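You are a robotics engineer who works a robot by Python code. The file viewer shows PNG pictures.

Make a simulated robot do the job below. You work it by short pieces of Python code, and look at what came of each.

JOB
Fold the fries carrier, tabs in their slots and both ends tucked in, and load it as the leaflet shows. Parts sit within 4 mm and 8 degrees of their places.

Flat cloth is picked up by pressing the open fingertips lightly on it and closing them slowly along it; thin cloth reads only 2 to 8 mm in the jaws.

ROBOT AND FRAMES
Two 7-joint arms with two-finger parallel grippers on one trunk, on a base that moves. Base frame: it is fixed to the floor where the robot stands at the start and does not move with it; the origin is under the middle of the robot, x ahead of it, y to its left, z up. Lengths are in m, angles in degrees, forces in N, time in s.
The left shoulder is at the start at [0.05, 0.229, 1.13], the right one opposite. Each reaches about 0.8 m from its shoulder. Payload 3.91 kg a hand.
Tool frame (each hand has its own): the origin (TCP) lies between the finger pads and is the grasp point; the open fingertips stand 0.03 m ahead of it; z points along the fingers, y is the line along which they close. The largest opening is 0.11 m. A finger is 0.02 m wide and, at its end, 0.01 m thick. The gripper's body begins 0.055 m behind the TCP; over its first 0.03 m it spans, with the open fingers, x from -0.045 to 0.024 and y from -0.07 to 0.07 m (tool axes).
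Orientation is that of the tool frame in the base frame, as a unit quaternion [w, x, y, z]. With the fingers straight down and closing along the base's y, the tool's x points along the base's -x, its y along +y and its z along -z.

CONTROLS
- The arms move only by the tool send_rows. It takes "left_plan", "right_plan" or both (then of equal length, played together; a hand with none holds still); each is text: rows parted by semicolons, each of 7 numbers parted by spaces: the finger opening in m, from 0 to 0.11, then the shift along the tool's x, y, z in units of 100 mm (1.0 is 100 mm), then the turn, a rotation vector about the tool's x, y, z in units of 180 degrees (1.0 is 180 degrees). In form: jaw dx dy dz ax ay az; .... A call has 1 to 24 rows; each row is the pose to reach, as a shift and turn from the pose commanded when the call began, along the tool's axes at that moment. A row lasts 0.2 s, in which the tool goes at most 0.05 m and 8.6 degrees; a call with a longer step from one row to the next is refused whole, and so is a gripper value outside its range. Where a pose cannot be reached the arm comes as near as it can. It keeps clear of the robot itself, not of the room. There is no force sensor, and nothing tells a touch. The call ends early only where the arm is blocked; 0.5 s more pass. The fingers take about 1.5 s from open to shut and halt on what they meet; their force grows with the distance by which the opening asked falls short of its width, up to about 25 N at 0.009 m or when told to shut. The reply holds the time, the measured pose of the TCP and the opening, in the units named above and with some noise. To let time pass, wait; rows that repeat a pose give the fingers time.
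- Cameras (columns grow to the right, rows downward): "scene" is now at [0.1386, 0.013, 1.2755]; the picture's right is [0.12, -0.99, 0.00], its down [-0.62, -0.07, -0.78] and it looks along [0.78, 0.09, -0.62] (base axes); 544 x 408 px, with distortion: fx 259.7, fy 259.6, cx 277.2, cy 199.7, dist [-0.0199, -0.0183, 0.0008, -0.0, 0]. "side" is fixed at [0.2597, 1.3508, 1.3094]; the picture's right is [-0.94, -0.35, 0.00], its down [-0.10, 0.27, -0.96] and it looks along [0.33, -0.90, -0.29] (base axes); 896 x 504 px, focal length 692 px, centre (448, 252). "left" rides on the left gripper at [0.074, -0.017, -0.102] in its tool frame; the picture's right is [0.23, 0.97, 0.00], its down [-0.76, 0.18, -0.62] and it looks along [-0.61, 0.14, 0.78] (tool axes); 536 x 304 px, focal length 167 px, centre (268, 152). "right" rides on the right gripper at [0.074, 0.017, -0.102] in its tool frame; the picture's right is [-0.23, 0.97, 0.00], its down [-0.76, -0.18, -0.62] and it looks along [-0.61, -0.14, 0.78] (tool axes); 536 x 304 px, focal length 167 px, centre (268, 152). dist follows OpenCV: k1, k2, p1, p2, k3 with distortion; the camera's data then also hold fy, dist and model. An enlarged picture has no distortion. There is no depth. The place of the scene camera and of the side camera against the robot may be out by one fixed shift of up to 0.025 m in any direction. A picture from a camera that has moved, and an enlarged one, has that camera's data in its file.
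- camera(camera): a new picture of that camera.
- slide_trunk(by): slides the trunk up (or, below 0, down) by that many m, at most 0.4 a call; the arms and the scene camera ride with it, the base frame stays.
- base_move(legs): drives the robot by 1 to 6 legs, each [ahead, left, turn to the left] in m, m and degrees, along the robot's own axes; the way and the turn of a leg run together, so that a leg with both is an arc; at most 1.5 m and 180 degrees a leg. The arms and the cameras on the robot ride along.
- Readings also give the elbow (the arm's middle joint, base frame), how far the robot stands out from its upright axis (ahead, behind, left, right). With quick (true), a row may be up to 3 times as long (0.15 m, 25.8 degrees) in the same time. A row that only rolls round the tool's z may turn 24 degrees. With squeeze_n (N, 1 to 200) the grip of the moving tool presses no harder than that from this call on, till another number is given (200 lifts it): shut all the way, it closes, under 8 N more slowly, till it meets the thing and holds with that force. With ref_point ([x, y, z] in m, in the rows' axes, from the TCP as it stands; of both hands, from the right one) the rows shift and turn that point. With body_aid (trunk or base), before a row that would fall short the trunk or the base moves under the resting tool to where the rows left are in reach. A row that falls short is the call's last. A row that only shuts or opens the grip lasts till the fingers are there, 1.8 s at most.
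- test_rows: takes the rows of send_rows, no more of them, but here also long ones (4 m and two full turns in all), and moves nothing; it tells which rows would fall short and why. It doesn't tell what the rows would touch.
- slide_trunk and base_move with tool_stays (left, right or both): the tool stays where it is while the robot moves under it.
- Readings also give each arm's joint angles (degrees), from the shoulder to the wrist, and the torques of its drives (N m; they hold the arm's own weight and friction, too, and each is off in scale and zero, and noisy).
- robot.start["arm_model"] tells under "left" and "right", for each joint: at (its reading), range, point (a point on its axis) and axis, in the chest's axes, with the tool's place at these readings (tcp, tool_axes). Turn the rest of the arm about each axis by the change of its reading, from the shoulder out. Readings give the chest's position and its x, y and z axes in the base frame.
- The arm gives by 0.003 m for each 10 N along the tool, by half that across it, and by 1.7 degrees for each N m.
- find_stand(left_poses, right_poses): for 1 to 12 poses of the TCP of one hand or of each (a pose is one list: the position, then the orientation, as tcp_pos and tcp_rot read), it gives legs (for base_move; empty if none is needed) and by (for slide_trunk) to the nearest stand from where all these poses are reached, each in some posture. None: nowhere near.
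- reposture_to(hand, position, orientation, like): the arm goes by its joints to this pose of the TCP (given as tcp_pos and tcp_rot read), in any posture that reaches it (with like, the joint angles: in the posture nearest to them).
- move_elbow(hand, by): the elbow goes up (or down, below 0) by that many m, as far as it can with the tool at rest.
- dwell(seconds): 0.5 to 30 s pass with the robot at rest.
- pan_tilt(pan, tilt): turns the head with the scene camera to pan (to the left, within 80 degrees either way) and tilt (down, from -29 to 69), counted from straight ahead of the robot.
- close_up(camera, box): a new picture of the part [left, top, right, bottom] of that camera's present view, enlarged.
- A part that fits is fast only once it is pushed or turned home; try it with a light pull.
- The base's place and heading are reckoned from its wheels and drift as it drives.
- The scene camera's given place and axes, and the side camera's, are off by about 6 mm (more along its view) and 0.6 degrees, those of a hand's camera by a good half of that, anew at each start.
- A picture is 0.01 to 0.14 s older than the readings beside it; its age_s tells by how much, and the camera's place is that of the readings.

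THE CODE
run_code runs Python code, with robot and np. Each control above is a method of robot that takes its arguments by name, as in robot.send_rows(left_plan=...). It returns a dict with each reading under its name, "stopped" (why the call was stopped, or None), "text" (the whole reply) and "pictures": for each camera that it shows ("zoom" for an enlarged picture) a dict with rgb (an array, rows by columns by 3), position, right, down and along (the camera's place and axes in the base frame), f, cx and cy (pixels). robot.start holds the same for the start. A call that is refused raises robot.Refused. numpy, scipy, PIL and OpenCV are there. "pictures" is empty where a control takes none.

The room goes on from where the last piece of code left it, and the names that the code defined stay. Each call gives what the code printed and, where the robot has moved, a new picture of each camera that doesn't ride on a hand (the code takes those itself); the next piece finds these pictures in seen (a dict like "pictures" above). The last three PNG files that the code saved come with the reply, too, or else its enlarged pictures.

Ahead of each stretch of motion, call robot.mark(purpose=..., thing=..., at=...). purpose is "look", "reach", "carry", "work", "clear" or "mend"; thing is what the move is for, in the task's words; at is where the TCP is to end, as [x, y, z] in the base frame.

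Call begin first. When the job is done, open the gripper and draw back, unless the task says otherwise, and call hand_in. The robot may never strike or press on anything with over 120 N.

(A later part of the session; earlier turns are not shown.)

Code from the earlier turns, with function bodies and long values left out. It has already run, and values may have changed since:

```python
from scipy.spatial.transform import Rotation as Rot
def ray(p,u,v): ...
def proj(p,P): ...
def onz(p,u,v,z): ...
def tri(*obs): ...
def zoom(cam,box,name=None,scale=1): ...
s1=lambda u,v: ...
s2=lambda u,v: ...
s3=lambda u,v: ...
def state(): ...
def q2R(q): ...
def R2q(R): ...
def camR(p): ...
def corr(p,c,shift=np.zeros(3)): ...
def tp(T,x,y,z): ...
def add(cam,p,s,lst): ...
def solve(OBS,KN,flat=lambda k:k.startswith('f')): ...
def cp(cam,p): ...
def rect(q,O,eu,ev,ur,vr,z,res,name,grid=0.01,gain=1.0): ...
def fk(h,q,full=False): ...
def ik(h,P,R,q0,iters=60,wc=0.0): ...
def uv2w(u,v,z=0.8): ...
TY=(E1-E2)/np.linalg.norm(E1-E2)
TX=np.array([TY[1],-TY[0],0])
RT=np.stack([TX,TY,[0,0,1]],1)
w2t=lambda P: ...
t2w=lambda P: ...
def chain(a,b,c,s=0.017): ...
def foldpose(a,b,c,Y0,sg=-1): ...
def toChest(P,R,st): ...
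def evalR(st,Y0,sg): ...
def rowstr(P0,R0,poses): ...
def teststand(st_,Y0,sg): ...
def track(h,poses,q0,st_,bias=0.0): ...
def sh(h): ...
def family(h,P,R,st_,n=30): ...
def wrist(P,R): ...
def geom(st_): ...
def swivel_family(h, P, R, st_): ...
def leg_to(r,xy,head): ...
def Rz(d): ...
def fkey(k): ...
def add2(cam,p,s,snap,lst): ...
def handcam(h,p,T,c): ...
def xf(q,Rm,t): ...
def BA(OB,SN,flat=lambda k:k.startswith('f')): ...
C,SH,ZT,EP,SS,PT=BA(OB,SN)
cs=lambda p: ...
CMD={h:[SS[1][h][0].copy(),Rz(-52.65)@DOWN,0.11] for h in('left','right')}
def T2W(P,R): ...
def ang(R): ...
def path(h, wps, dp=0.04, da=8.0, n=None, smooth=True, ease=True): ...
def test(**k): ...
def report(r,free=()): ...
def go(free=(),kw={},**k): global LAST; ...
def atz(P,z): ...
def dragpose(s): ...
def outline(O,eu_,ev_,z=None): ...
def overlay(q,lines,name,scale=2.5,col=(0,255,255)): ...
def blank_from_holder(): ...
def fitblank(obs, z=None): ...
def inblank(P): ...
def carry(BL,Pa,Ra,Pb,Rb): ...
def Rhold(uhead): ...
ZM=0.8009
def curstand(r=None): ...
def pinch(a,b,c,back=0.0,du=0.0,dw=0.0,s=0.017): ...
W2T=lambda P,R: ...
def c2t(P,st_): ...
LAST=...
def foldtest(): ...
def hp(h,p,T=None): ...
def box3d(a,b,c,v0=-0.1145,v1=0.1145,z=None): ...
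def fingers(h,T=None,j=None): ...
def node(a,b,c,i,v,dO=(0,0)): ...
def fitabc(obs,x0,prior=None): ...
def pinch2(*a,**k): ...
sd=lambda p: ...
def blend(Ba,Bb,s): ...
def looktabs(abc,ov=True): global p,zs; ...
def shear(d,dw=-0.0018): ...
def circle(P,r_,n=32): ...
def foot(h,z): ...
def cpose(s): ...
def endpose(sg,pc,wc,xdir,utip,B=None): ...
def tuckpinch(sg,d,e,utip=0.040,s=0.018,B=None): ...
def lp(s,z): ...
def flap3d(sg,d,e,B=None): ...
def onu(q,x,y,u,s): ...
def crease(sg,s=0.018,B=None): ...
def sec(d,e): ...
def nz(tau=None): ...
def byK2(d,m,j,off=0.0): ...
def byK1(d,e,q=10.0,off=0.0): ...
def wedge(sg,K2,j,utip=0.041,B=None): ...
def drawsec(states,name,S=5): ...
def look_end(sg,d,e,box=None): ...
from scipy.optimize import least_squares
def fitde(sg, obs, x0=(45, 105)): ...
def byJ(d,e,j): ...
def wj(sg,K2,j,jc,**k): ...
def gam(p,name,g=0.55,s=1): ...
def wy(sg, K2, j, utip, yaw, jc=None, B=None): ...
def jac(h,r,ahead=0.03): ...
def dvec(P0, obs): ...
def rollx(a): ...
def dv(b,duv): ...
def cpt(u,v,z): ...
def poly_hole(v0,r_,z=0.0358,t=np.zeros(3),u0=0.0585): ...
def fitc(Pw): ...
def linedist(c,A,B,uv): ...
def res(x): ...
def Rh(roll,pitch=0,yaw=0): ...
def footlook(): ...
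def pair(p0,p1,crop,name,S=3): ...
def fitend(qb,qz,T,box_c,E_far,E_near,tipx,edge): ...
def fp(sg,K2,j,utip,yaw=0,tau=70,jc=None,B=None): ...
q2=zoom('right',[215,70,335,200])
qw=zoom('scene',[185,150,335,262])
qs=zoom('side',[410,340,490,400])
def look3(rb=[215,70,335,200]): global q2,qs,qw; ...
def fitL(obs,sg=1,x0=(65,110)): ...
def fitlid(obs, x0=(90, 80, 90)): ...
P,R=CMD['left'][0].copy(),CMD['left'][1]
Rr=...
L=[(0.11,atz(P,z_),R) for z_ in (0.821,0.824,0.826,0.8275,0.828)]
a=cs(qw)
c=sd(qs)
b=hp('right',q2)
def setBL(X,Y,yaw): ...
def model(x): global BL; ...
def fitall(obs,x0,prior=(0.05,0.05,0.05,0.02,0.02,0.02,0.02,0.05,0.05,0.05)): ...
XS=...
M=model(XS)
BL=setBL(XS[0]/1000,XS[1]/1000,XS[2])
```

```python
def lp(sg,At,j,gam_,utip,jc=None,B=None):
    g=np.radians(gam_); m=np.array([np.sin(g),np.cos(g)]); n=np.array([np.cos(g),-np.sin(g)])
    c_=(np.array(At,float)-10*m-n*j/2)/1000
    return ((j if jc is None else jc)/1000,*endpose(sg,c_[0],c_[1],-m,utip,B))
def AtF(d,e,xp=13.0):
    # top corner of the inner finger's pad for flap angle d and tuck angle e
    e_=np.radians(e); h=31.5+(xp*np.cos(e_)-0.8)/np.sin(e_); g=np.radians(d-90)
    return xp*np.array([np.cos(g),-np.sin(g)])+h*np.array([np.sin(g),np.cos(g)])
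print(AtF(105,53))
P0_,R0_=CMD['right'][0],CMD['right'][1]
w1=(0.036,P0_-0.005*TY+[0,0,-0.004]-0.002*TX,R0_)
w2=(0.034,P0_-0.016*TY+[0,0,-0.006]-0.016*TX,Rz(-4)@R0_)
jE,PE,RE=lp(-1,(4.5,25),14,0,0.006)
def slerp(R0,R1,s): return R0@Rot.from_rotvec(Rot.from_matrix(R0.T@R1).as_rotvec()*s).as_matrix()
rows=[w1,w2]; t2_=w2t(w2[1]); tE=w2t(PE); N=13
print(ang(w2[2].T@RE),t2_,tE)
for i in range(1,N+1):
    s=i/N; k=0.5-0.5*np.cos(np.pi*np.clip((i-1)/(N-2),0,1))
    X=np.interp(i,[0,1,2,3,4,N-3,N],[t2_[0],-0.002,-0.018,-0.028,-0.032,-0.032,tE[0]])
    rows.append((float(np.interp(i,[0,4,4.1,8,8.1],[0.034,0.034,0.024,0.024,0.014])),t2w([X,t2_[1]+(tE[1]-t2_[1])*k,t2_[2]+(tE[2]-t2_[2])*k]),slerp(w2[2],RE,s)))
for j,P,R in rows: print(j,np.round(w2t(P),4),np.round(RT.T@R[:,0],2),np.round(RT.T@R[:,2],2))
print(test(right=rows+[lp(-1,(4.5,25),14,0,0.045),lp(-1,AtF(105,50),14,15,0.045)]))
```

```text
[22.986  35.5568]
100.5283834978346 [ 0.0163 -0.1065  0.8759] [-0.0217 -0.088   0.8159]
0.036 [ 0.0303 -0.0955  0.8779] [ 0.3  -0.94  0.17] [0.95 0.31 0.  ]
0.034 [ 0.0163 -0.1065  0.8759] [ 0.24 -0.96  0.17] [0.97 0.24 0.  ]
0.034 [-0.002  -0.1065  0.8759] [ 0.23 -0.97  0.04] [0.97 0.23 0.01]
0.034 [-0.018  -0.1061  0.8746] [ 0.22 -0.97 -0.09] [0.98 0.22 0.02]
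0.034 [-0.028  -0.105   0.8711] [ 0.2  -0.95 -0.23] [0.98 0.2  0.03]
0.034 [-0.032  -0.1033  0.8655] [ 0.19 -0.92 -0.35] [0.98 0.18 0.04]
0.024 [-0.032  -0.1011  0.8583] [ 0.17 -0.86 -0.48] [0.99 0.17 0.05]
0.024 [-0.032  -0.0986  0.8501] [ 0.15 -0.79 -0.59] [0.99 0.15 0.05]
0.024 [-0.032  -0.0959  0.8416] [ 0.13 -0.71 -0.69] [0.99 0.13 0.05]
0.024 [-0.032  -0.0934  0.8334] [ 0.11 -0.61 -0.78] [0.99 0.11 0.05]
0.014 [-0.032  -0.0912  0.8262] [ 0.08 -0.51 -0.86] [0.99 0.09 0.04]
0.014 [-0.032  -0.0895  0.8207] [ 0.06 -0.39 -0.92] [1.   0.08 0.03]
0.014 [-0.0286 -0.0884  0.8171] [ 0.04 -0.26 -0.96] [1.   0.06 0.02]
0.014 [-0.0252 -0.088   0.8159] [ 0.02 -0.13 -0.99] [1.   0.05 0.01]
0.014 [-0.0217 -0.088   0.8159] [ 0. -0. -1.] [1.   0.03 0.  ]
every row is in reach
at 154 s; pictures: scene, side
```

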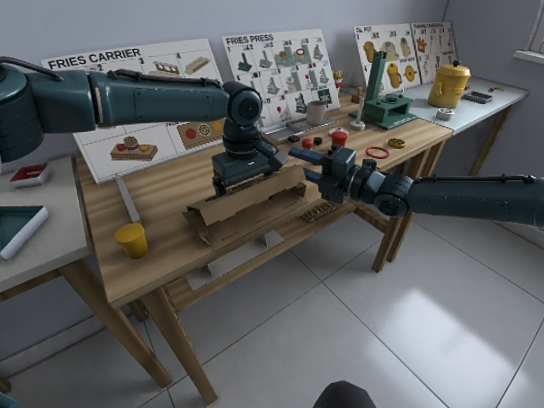

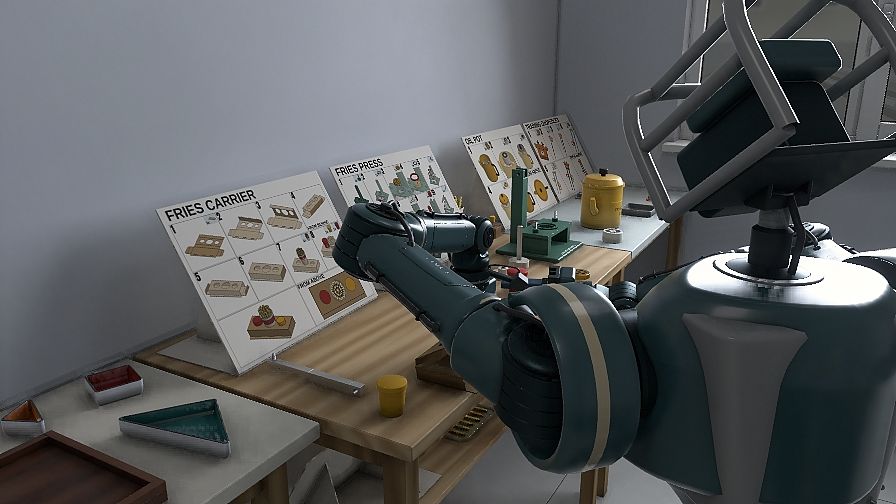

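```python
robot.mark(purpose='mend',thing='right tuck of the fries carrier',at=[float(x) for x in lp(-1,(4.5,25),14,0,0.045)[1]])
r=go(right=rows)
def lookR(sg,d,e,sbox=None,hbox=[205,60,335,190],abc=None):
    global q2,qw
    T=(CMD['right'][0],CMD['right'][1]); Ls=flap3d(sg,d,e)+fingers('right',T,LAST['right_opening'])+box3d(*(abc if abc is not None else XS[7:10]))[:2]
    q2=zoom('right',hbox); 
    qw=zoom('scene',sbox or ([265,160,345,220] if sg<0 else [165,200,245,260]))
    for p_,c_,nm in ((q2,hp('right',q2),'a.png'),(qw,cs(qw),'b.png')):
        c_=dict(c_); c_['rgb']=(255*(np.asarray(p_['rgb'])/255.)**0.6).astype('uint8'); overlay(c_,Ls,nm,2.4)
lookR(-1,77.3,107)
```

```text
left at [0.0667 0.0302 0.8327] err mm [ 2.2 -0.5  4.7] deg [-0.02  0.23  0.26] open 0.0975 q [105.7, 24.3, -113.4, 77.3, 108.2, -77.3, 91.5] tq [13.82, -0.9, 4.64, -0.15, 0.4, 0.16, -0.18]
right at [-0.0209 -0.086   0.8162] err mm [0.8 2.1 0.3] deg [-0.07 -0.09  0.09] open 0.0139 q [68.0, 36.4, -97.2, 97.9, 120.8, 26.5, -48.9] tq [13.78, 0.71, 6.09, 3.19, -0.39, 0.65, -0.12]
t 157.6 chest [0.165, 0.6619, 1.0102] stopped None ["right joints allow a turn about the tool's z of: [280.0, -150.0]"]
at 158 s; pictures: scene, side, a.png, b.png
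```

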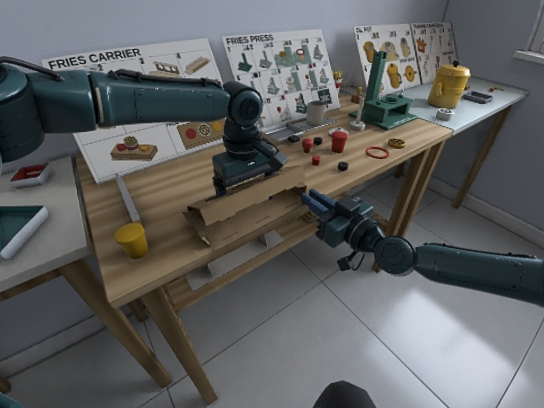

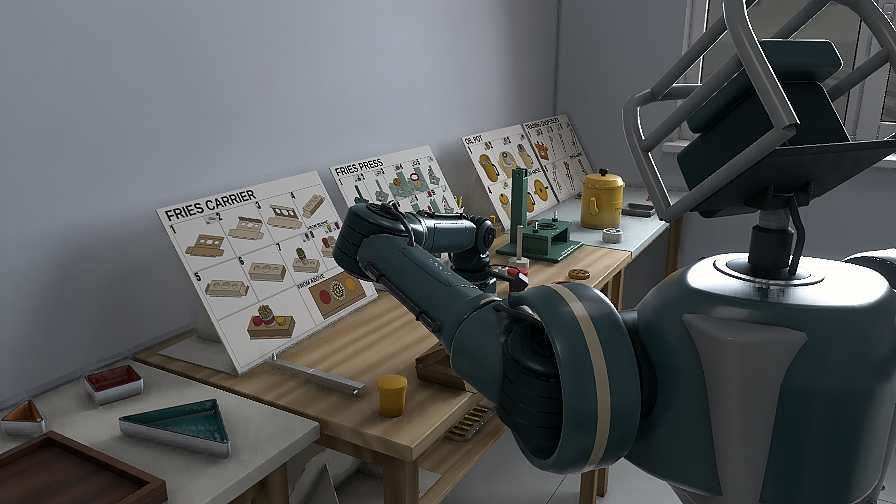

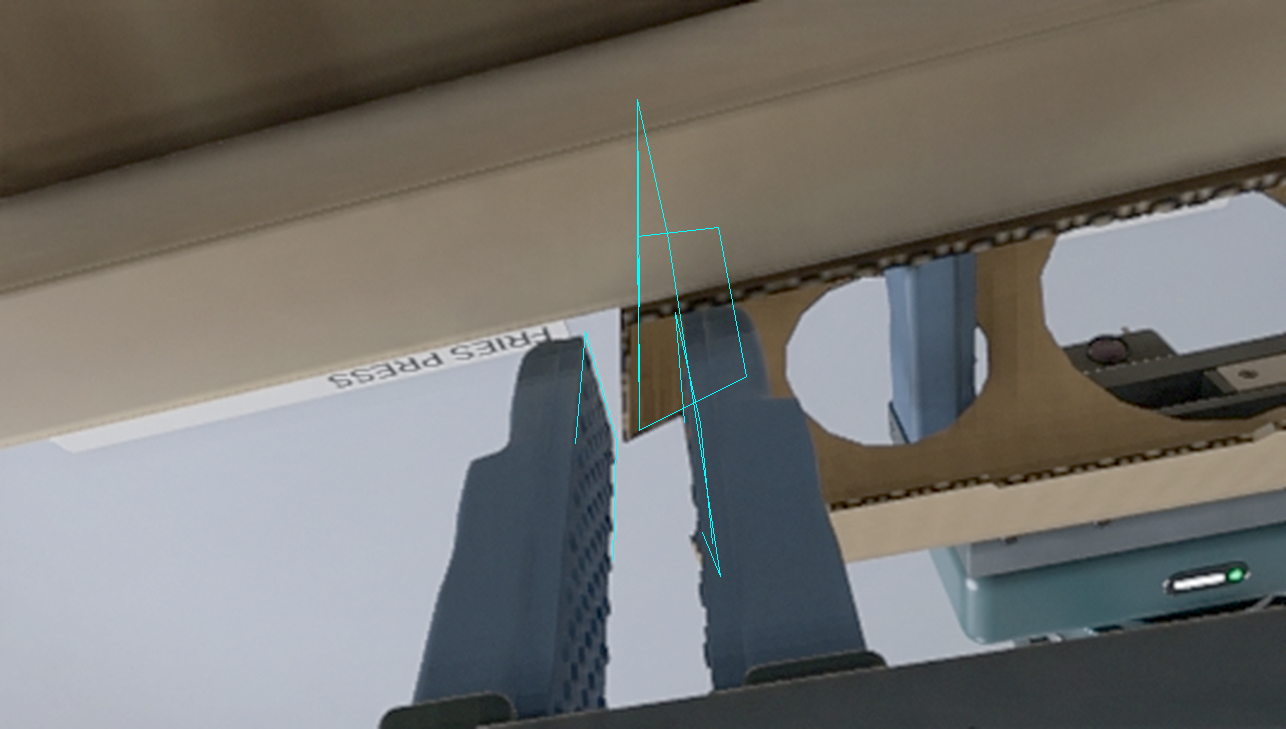

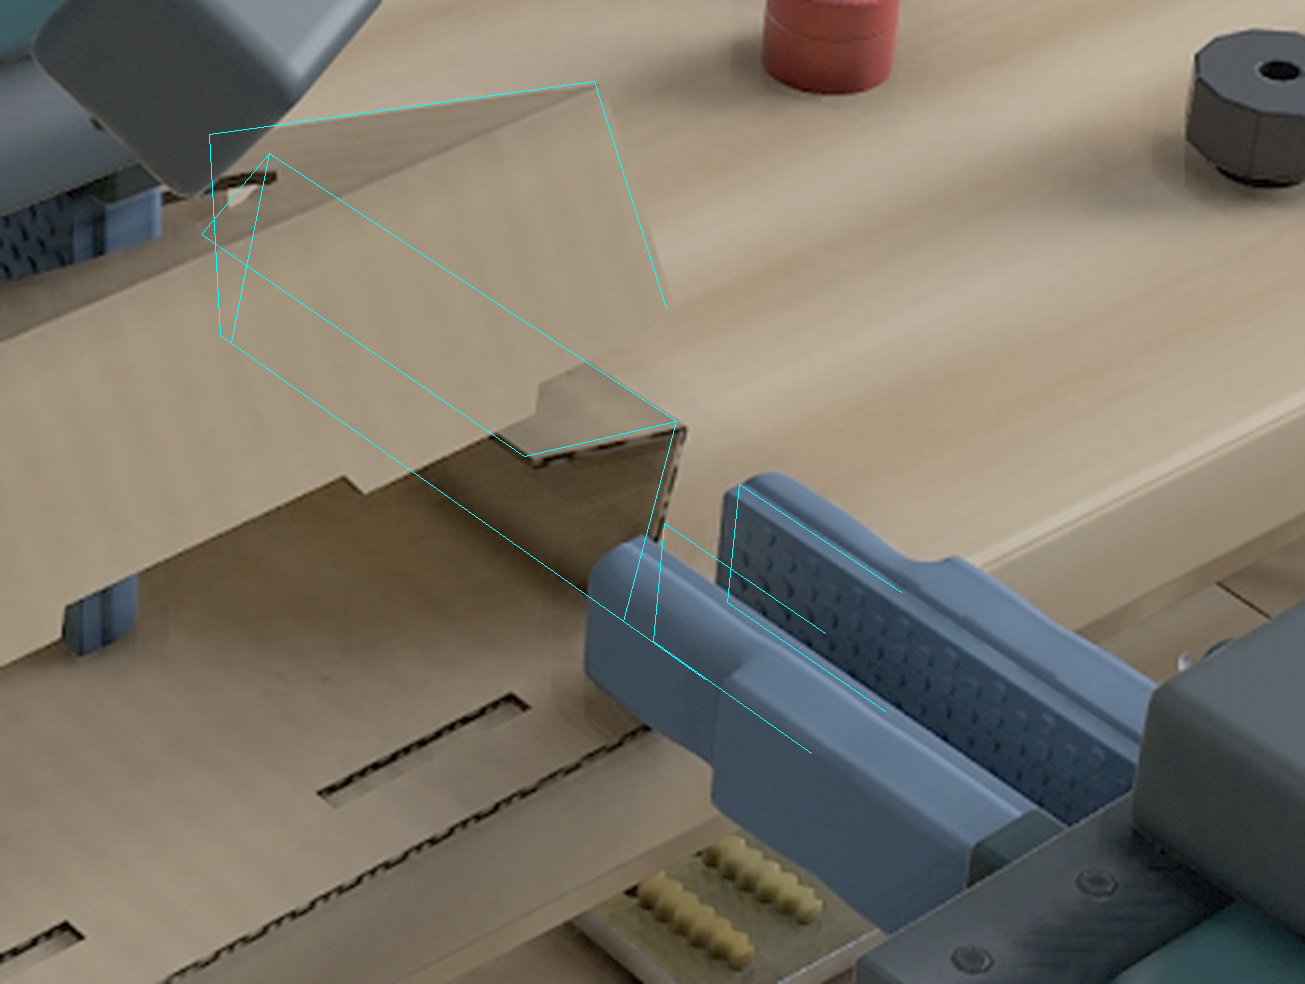

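```python
CMD['right'][0]=CMD['right'][0]+0.0022*TY+0.0007*TX
A0=np.array([4.5,25.]); A1=AtF(105,50)+np.array([1.0,0.5])
rows=[lp(-1,A0,14,0,u_) for u_ in (0.010,0.026,0.041)]+[lp(-1,A0+[0.5,0.5],14,0,0.045)]
for s in (0.2,0.42,0.65,0.85,1.0):
    rows.append(lp(-1,A0+(A1-A0)*s+np.array([0,1.5])*np.sin(np.pi*s),14,15*s,0.045))
r=go(right=rows)
lookR(-1,105,53)
```

```text
left at [0.0664 0.0302 0.8328] err mm [ 1.9 -0.5  4.8] deg [0.1  0.12 0.26] open 0.0974 q [106.4, 24.1, -114.7, 77.4, 109.2, -76.5, 91.1] tq [13.6, -0.04, 4.48, -0.45, 0.27, 0.15, -0.14]
right at [ 0.016  -0.0713  0.8302] err mm [-0.7 -2.   0.1] deg [ 0.19 -0.09 -0.21] open 0.0141 q [75.6, 29.0, -104.1, 93.4, 127.5, 30.6, -63.0] tq [14.05, -1.01, 7.19, 2.77, -0.78, 0.5, -0.04]
t 159.8 chest [0.1652, 0.6611, 1.0112] stopped None ["right joints allow a turn about the tool's z of: [300.0, -140.0]"]
at 160 s; pictures: scene, side, a.png, b.png
```

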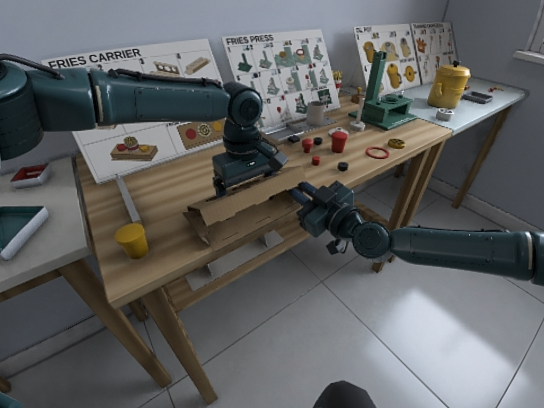

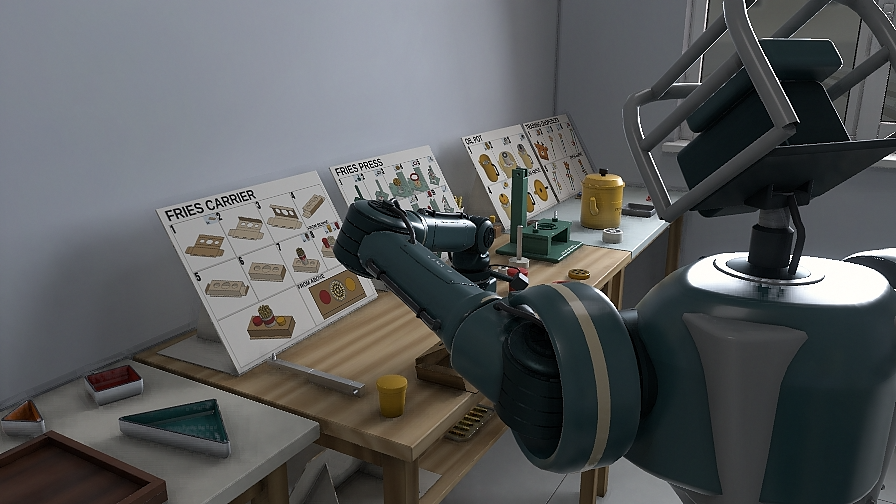

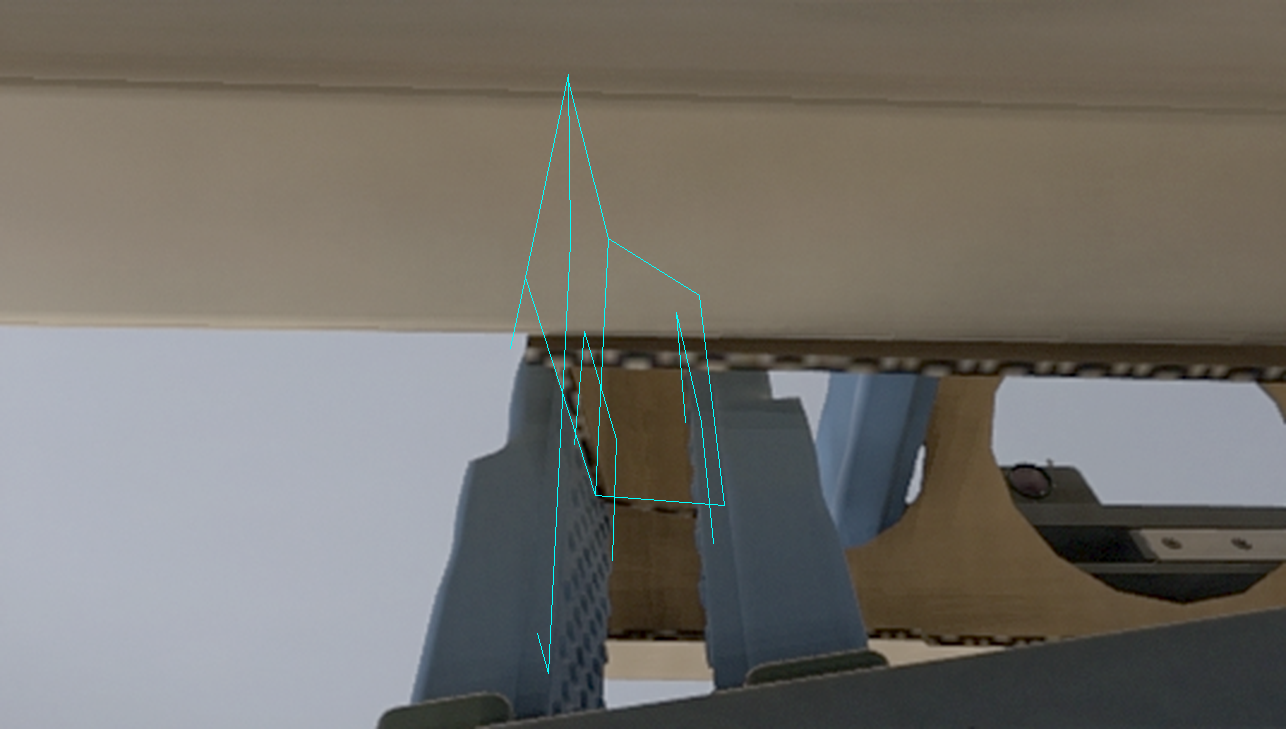

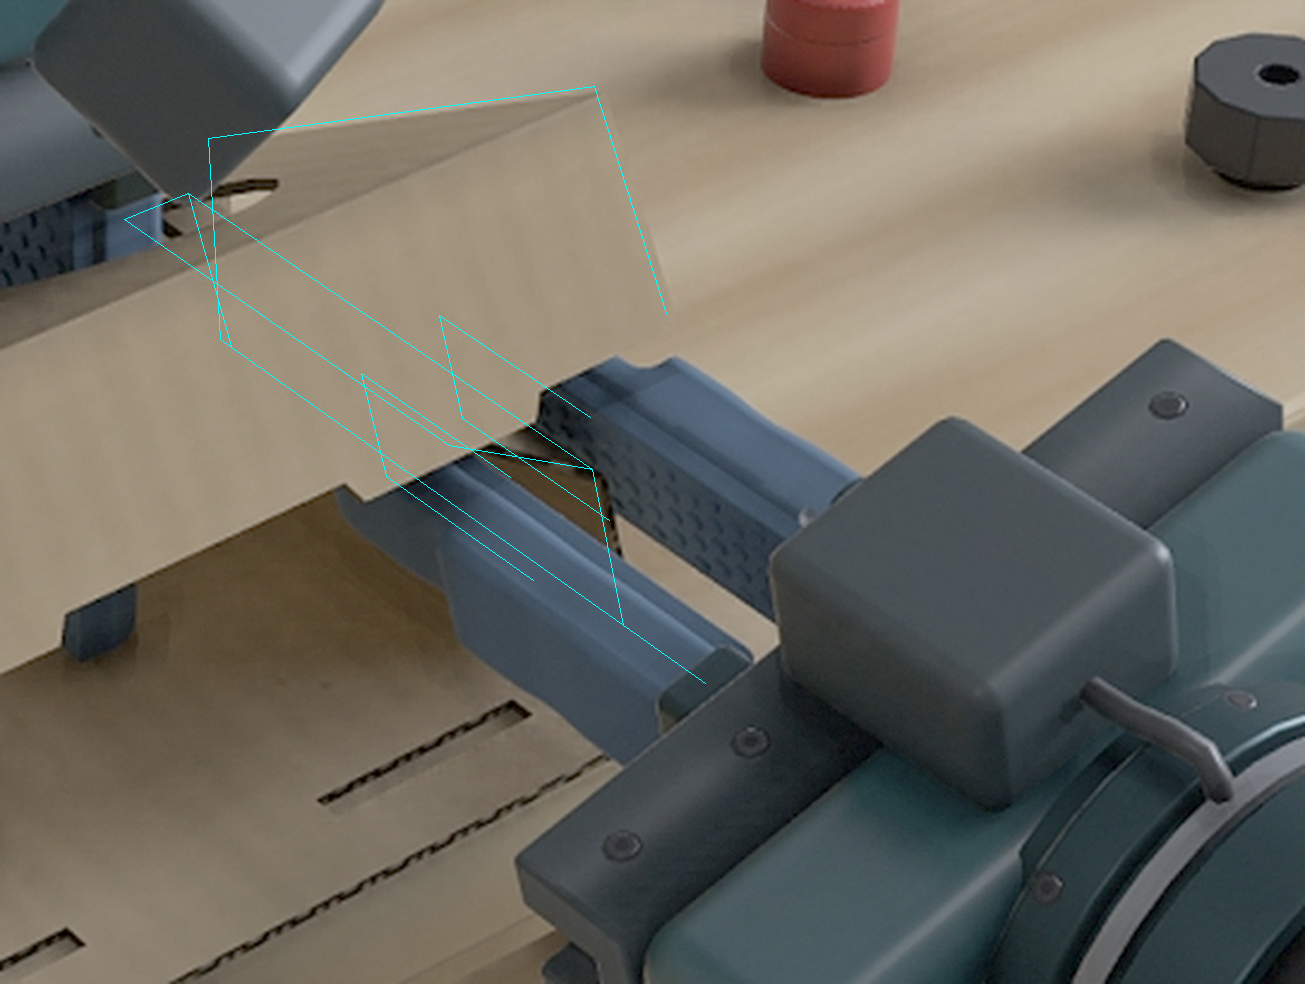

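```python
Tm=(np.array(r['right_tcp_pos']),q2R(r['right_tcp_rot']))
def fitE(sg,obs,x0):
    # obs: (cam, scale, E pixel, a pixel on the tuck's near edge, a pixel on the flap's near edge or None)
    def res(x):
        out=[]
        for c_,s_,E_,Tp,Fp in obs:
            F=flap3d(sg,x[0],x[1])[0]; p=proj(c_,F[[0,1,2]])*s_; off=np.array(E_)-p[1]
            out+=list(0.15*off)
            for A_,pt in ((p[2],Tp),(p[0],Fp)):
                if pt is None: continue
                d_=(A_-p[1])/np.linalg.norm(A_-p[1]); w=np.array(pt)-np.array(E_); out.append(d_[0]*w[1]-d_[1]*w[0])
        return np.array(out)
    s=least_squares(res,x0); print('d,e',s.x.round(1),'res',s.fun.round(1)); return s.x
fitE(-1,[(hp('right',q2,Tm),2.4,(601,498),(693,515),(566,378)),(cs(qw),2.4,(602,478),(492,447),(620,555))],(103,50))
```

```text
d,e [104.8  46.5] res [-1.4  0.9  0.6  2.1  1.3  1.4 -0.4 -3.3]
at 160 s; pictures: none, as the robot has not moved
```

```python
rows=[lp(-1,A0+(A1-A0)*s,14,15*s,u_) for s,u_ in ((0.8,0.045),(0.5,0.045),(0.2,0.043),(0.08,0.032),(0.08,0.012),(0.1,0.0))]
r=go(right=rows)
lookR(-1,77,78)
```

```text
left at [0.0664 0.0303 0.8328] err mm [ 1.9 -0.4  4.8] deg [0.1  0.12 0.26] open 0.0972 q [106.3, 24.1, -114.7, 77.4, 109.2, -76.5, 91.1] tq [13.97, -0.09, 4.38, -0.18, 0.27, 0.15, -0.04]
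right at [-0.0275 -0.0874  0.8171] err mm [ 0.3 -0.8 -0.2] deg [ 0.02  0.15 -0.16] open 0.0136 q [69.1, 37.7, -98.9, 99.4, 120.9, 27.4, -49.6] tq [12.7, 1.11, 6.64, 3.18, -0.55, 0.49, -0.07]
t 161.5 chest [0.1651, 0.6612, 1.0112] stopped None ["right joints allow a turn about the tool's z of: [280.0, -150.0]"]
at 161 s; pictures: scene, side, a.png, b.png
```

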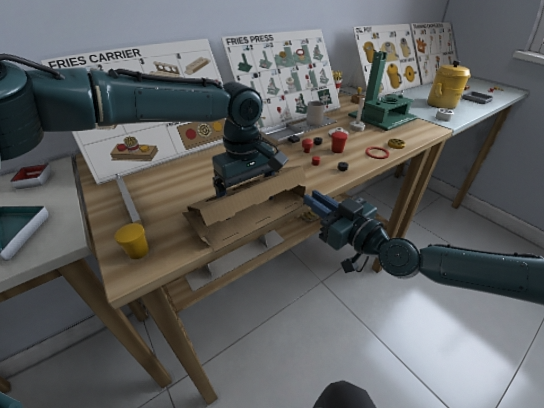

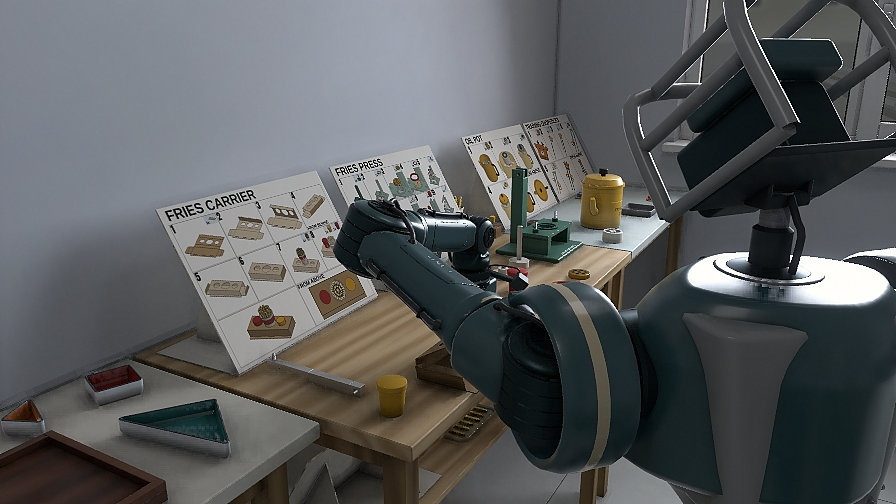

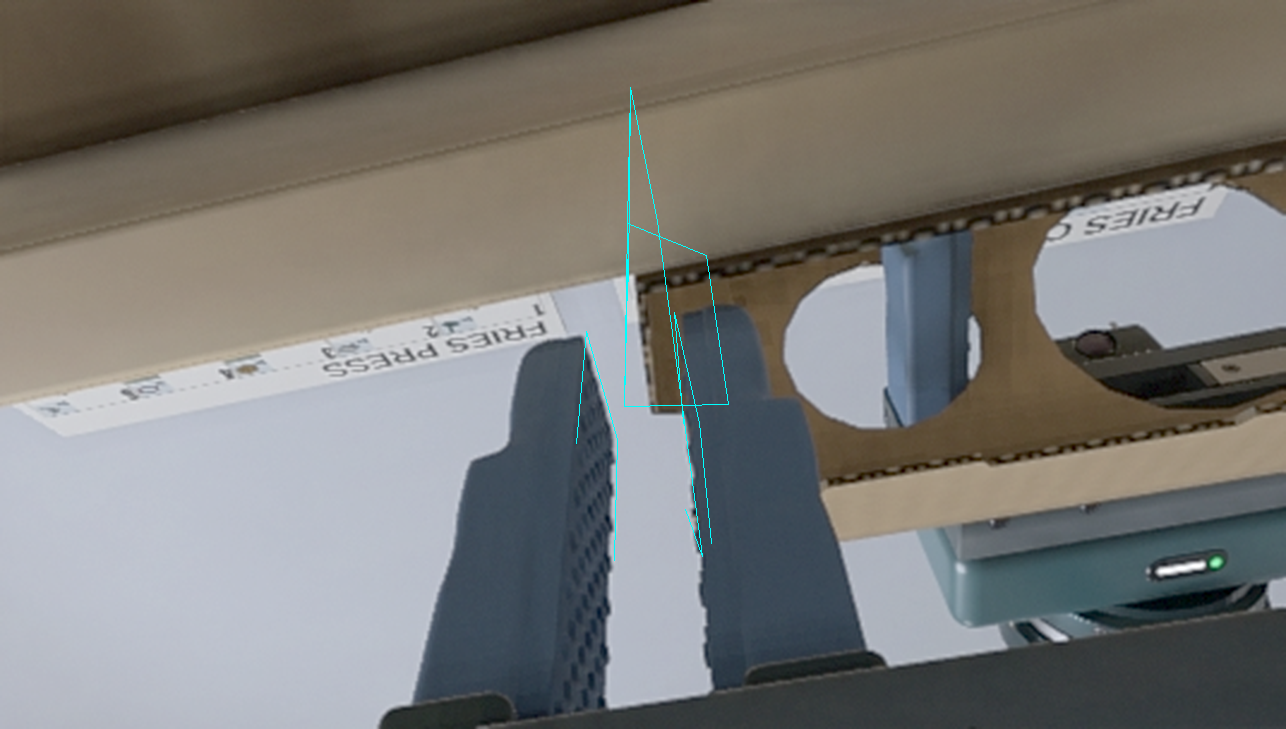

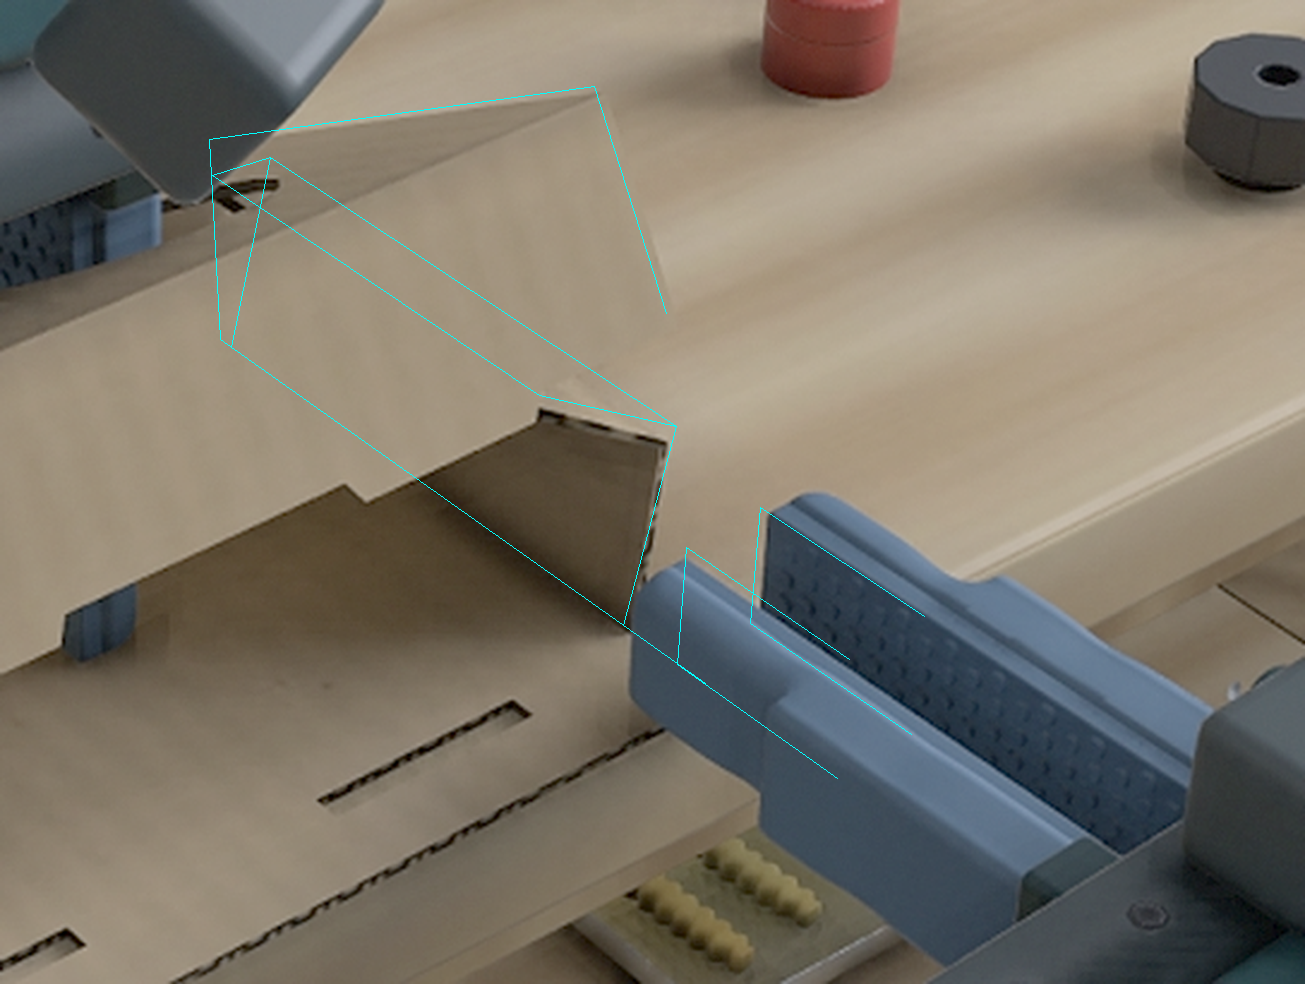

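```python
AL0=np.array([3.0,24.5])
wE=lp(1,AL0,18,0,0.006); wM=lp(1,AL0+[25,1.5],18,0,0.001)
rows=path('right',[(0.018,)+wM[1:],wE],dp=0.04)
for j,P,R in rows: print(round(j,3),np.round(w2t(P),4))
rows=[(0.018,P,R) for j,P,R in rows]
print(test(right=rows+[lp(1,AL0,18,0,0.045),lp(1,AtF(107,55),14,17,0.045)]))
robot.mark(purpose='mend',thing='left tuck of the fries carrier',at=[float(x) for x in lp(1,AL0,18,0,0.045)[1]])
r=go(right=rows)
lookR(1,65.5,117)
```

```text
0.014 [-0.0284 -0.0667  0.8173]
0.015 [-0.0296 -0.0269  0.8172]
0.016 [-0.0307  0.0129  0.8171]
0.017 [-0.0319  0.0506  0.817 ]
0.017 [-0.033   0.0904  0.817 ]
0.018 [-0.0331  0.13    0.8166]
0.018 [-0.0299  0.1493  0.8154]
every row is in reach
left at [0.0664 0.0303 0.8327] err mm [ 1.9 -0.4  4.7] deg [0.1  0.12 0.26] open 0.0972 q [106.5, 24.1, -114.6, 77.4, 109.3, -76.7, 91.1] tq [13.9, 0.1, 4.56, -0.24, 0.3, 0.16, -0.09]
right at [-0.0296  0.1493  0.8165] err mm [ 0.3 -0.   1.1] deg [ 0.09 -0.07 -0.24] open 0.0175 q [63.8, 10.7, -105.6, 111.2, 143.9, 61.8, -80.6] tq [10.72, -1.06, 5.56, 3.89, -1.06, -0.01, -0.07]
t 163.2 chest [0.1643, 0.6605, 1.0101] stopped None ["right joints allow a turn about the tool's z of: [170.0, -130.0]"]
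at 163 s; pictures: scene, side, a.png, b.png
```

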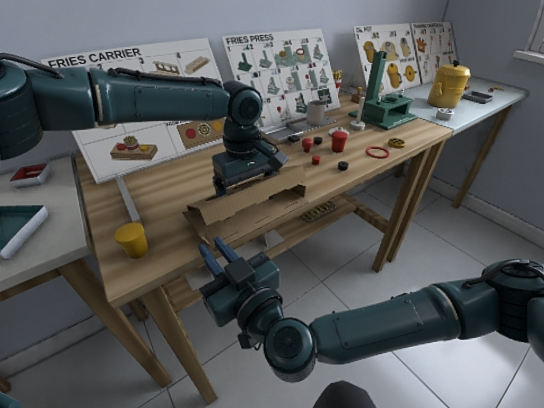

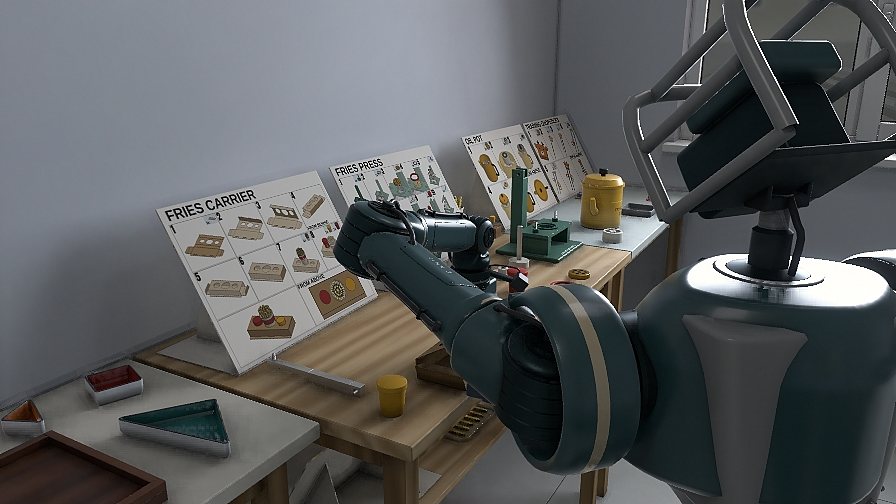

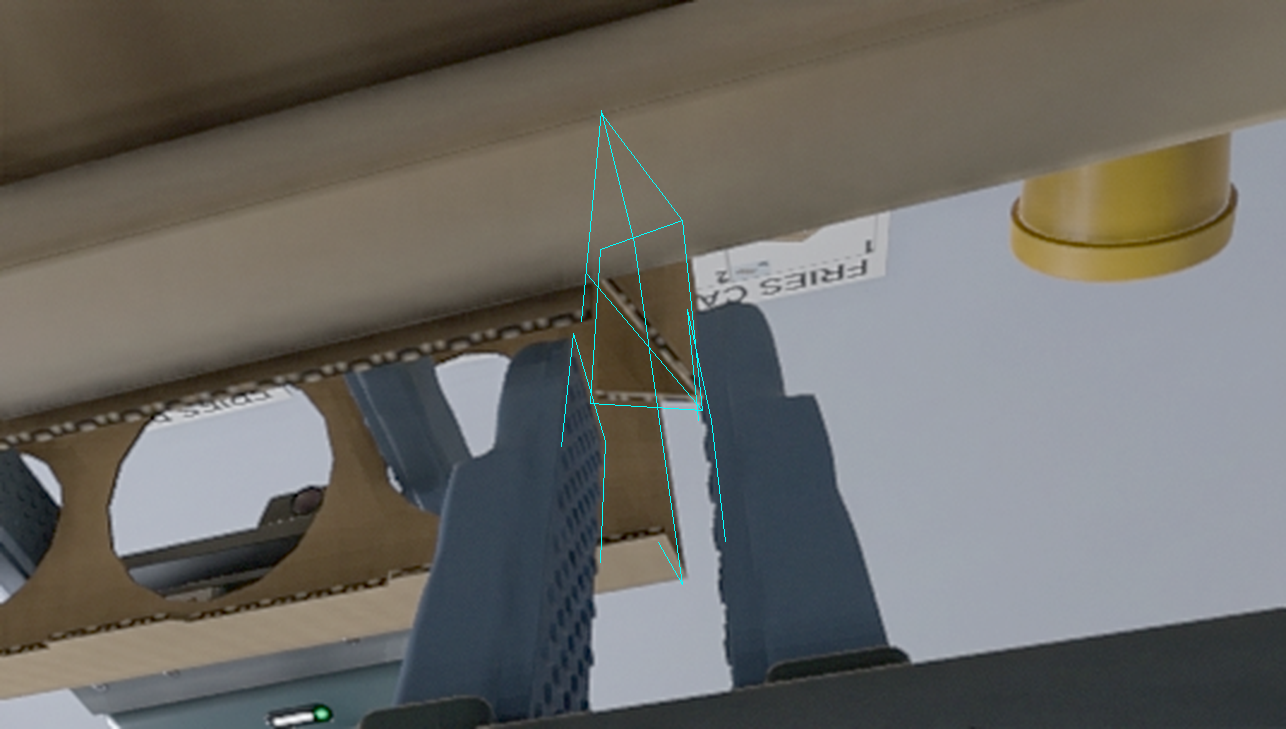

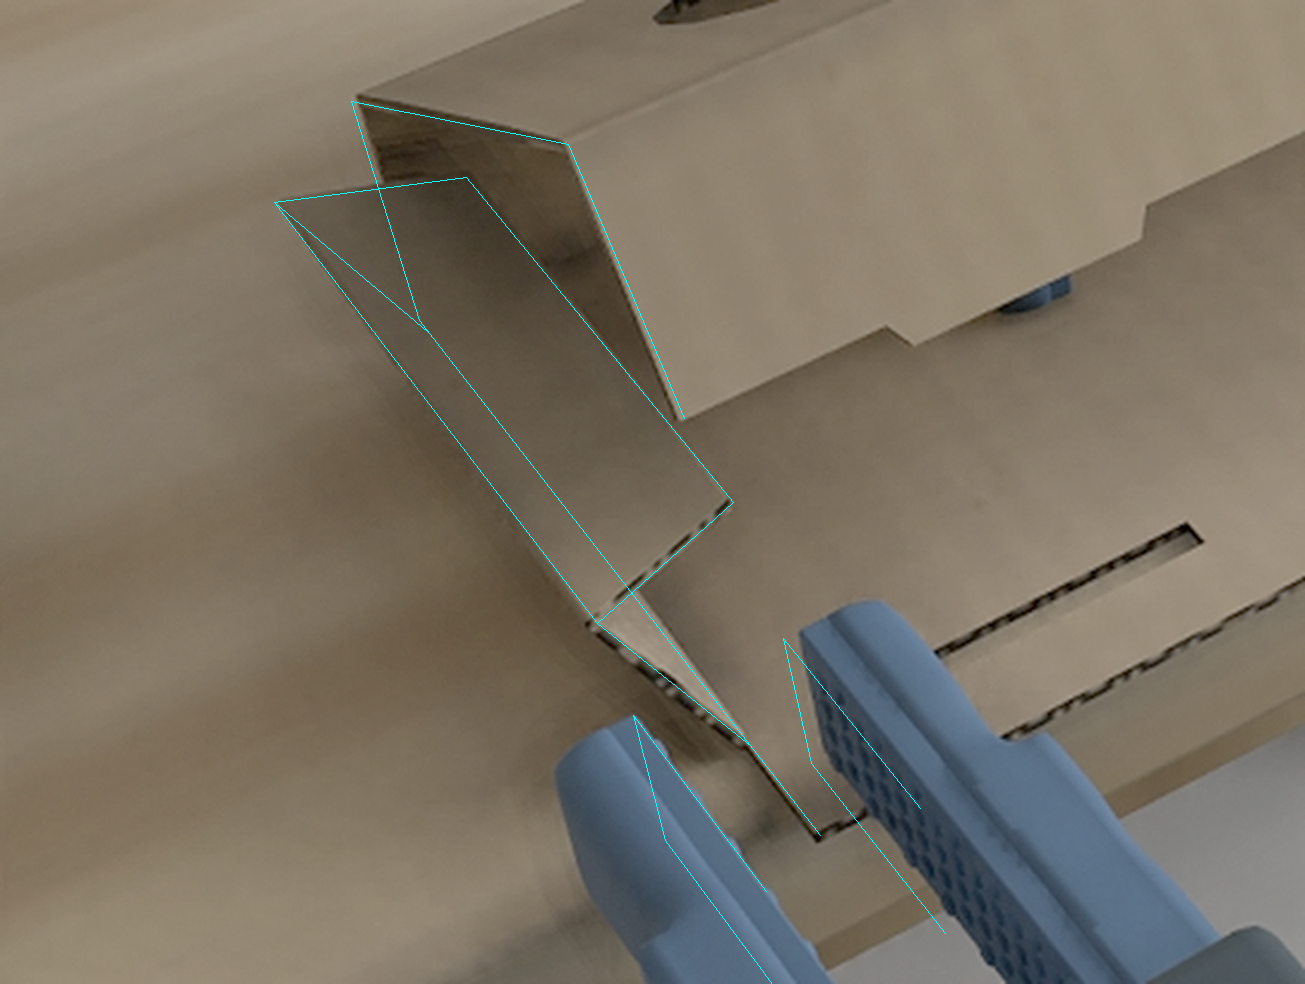

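```python
A0=np.array([2.5,23.8]); A1=AtF(106,55)+np.array([0.3,-0.6])
rows=[lp(1,A0,18,0,u_) for u_ in (0.012,0.028,0.041)]+[lp(1,A0+[1,0.5],18,0,0.045)]
for s,j_ in ((0.16,18),(0.34,14),(0.52,14),(0.7,14),(0.87,14),(1.0,14)):
    rows.append(lp(1,A0+(A1-A0)*s+np.array([0,2.0])*np.sin(np.pi*s),j_,16*s,0.045))
r=go(right=rows)
lookR(1,105,54)
qs=zoom('side',[400,325,500,400]); c=sd(qs); c['rgb']=(255*(np.asarray(qs['rgb'])/255.)**0.55).astype('uint8'); overlay(c,flap3d(1,105,54),'c.png',1.4)
```

```text
left at [0.0664 0.0302 0.8328] err mm [ 1.9 -0.5  4.8] deg [-0.13  0.22  0.15] open 0.0971 q [106.5, 24.0, -114.6, 77.3, 109.3, -76.7, 91.1] tq [13.38, -0.16, 4.37, 0.03, 0.29, -0.05, -0.1]
right at [0.0101 0.1306 0.8263] err mm [ 0.3  0.2 -0.8] deg [-0.04  0.03  0.27] open 0.0143 q [62.3, 10.2, -98.5, 104.4, 146.2, 52.5, -67.3] tq [12.41, -0.1, 7.54, 3.2, -1.19, 0.56, -0.04]
t 165.5 chest [0.1644, 0.6606, 1.0102] stopped None ["right joints allow a turn about the tool's z of: [310.0, -150.0]"]
at 166 s; pictures: scene, side, a.png, b.png, c.png
```

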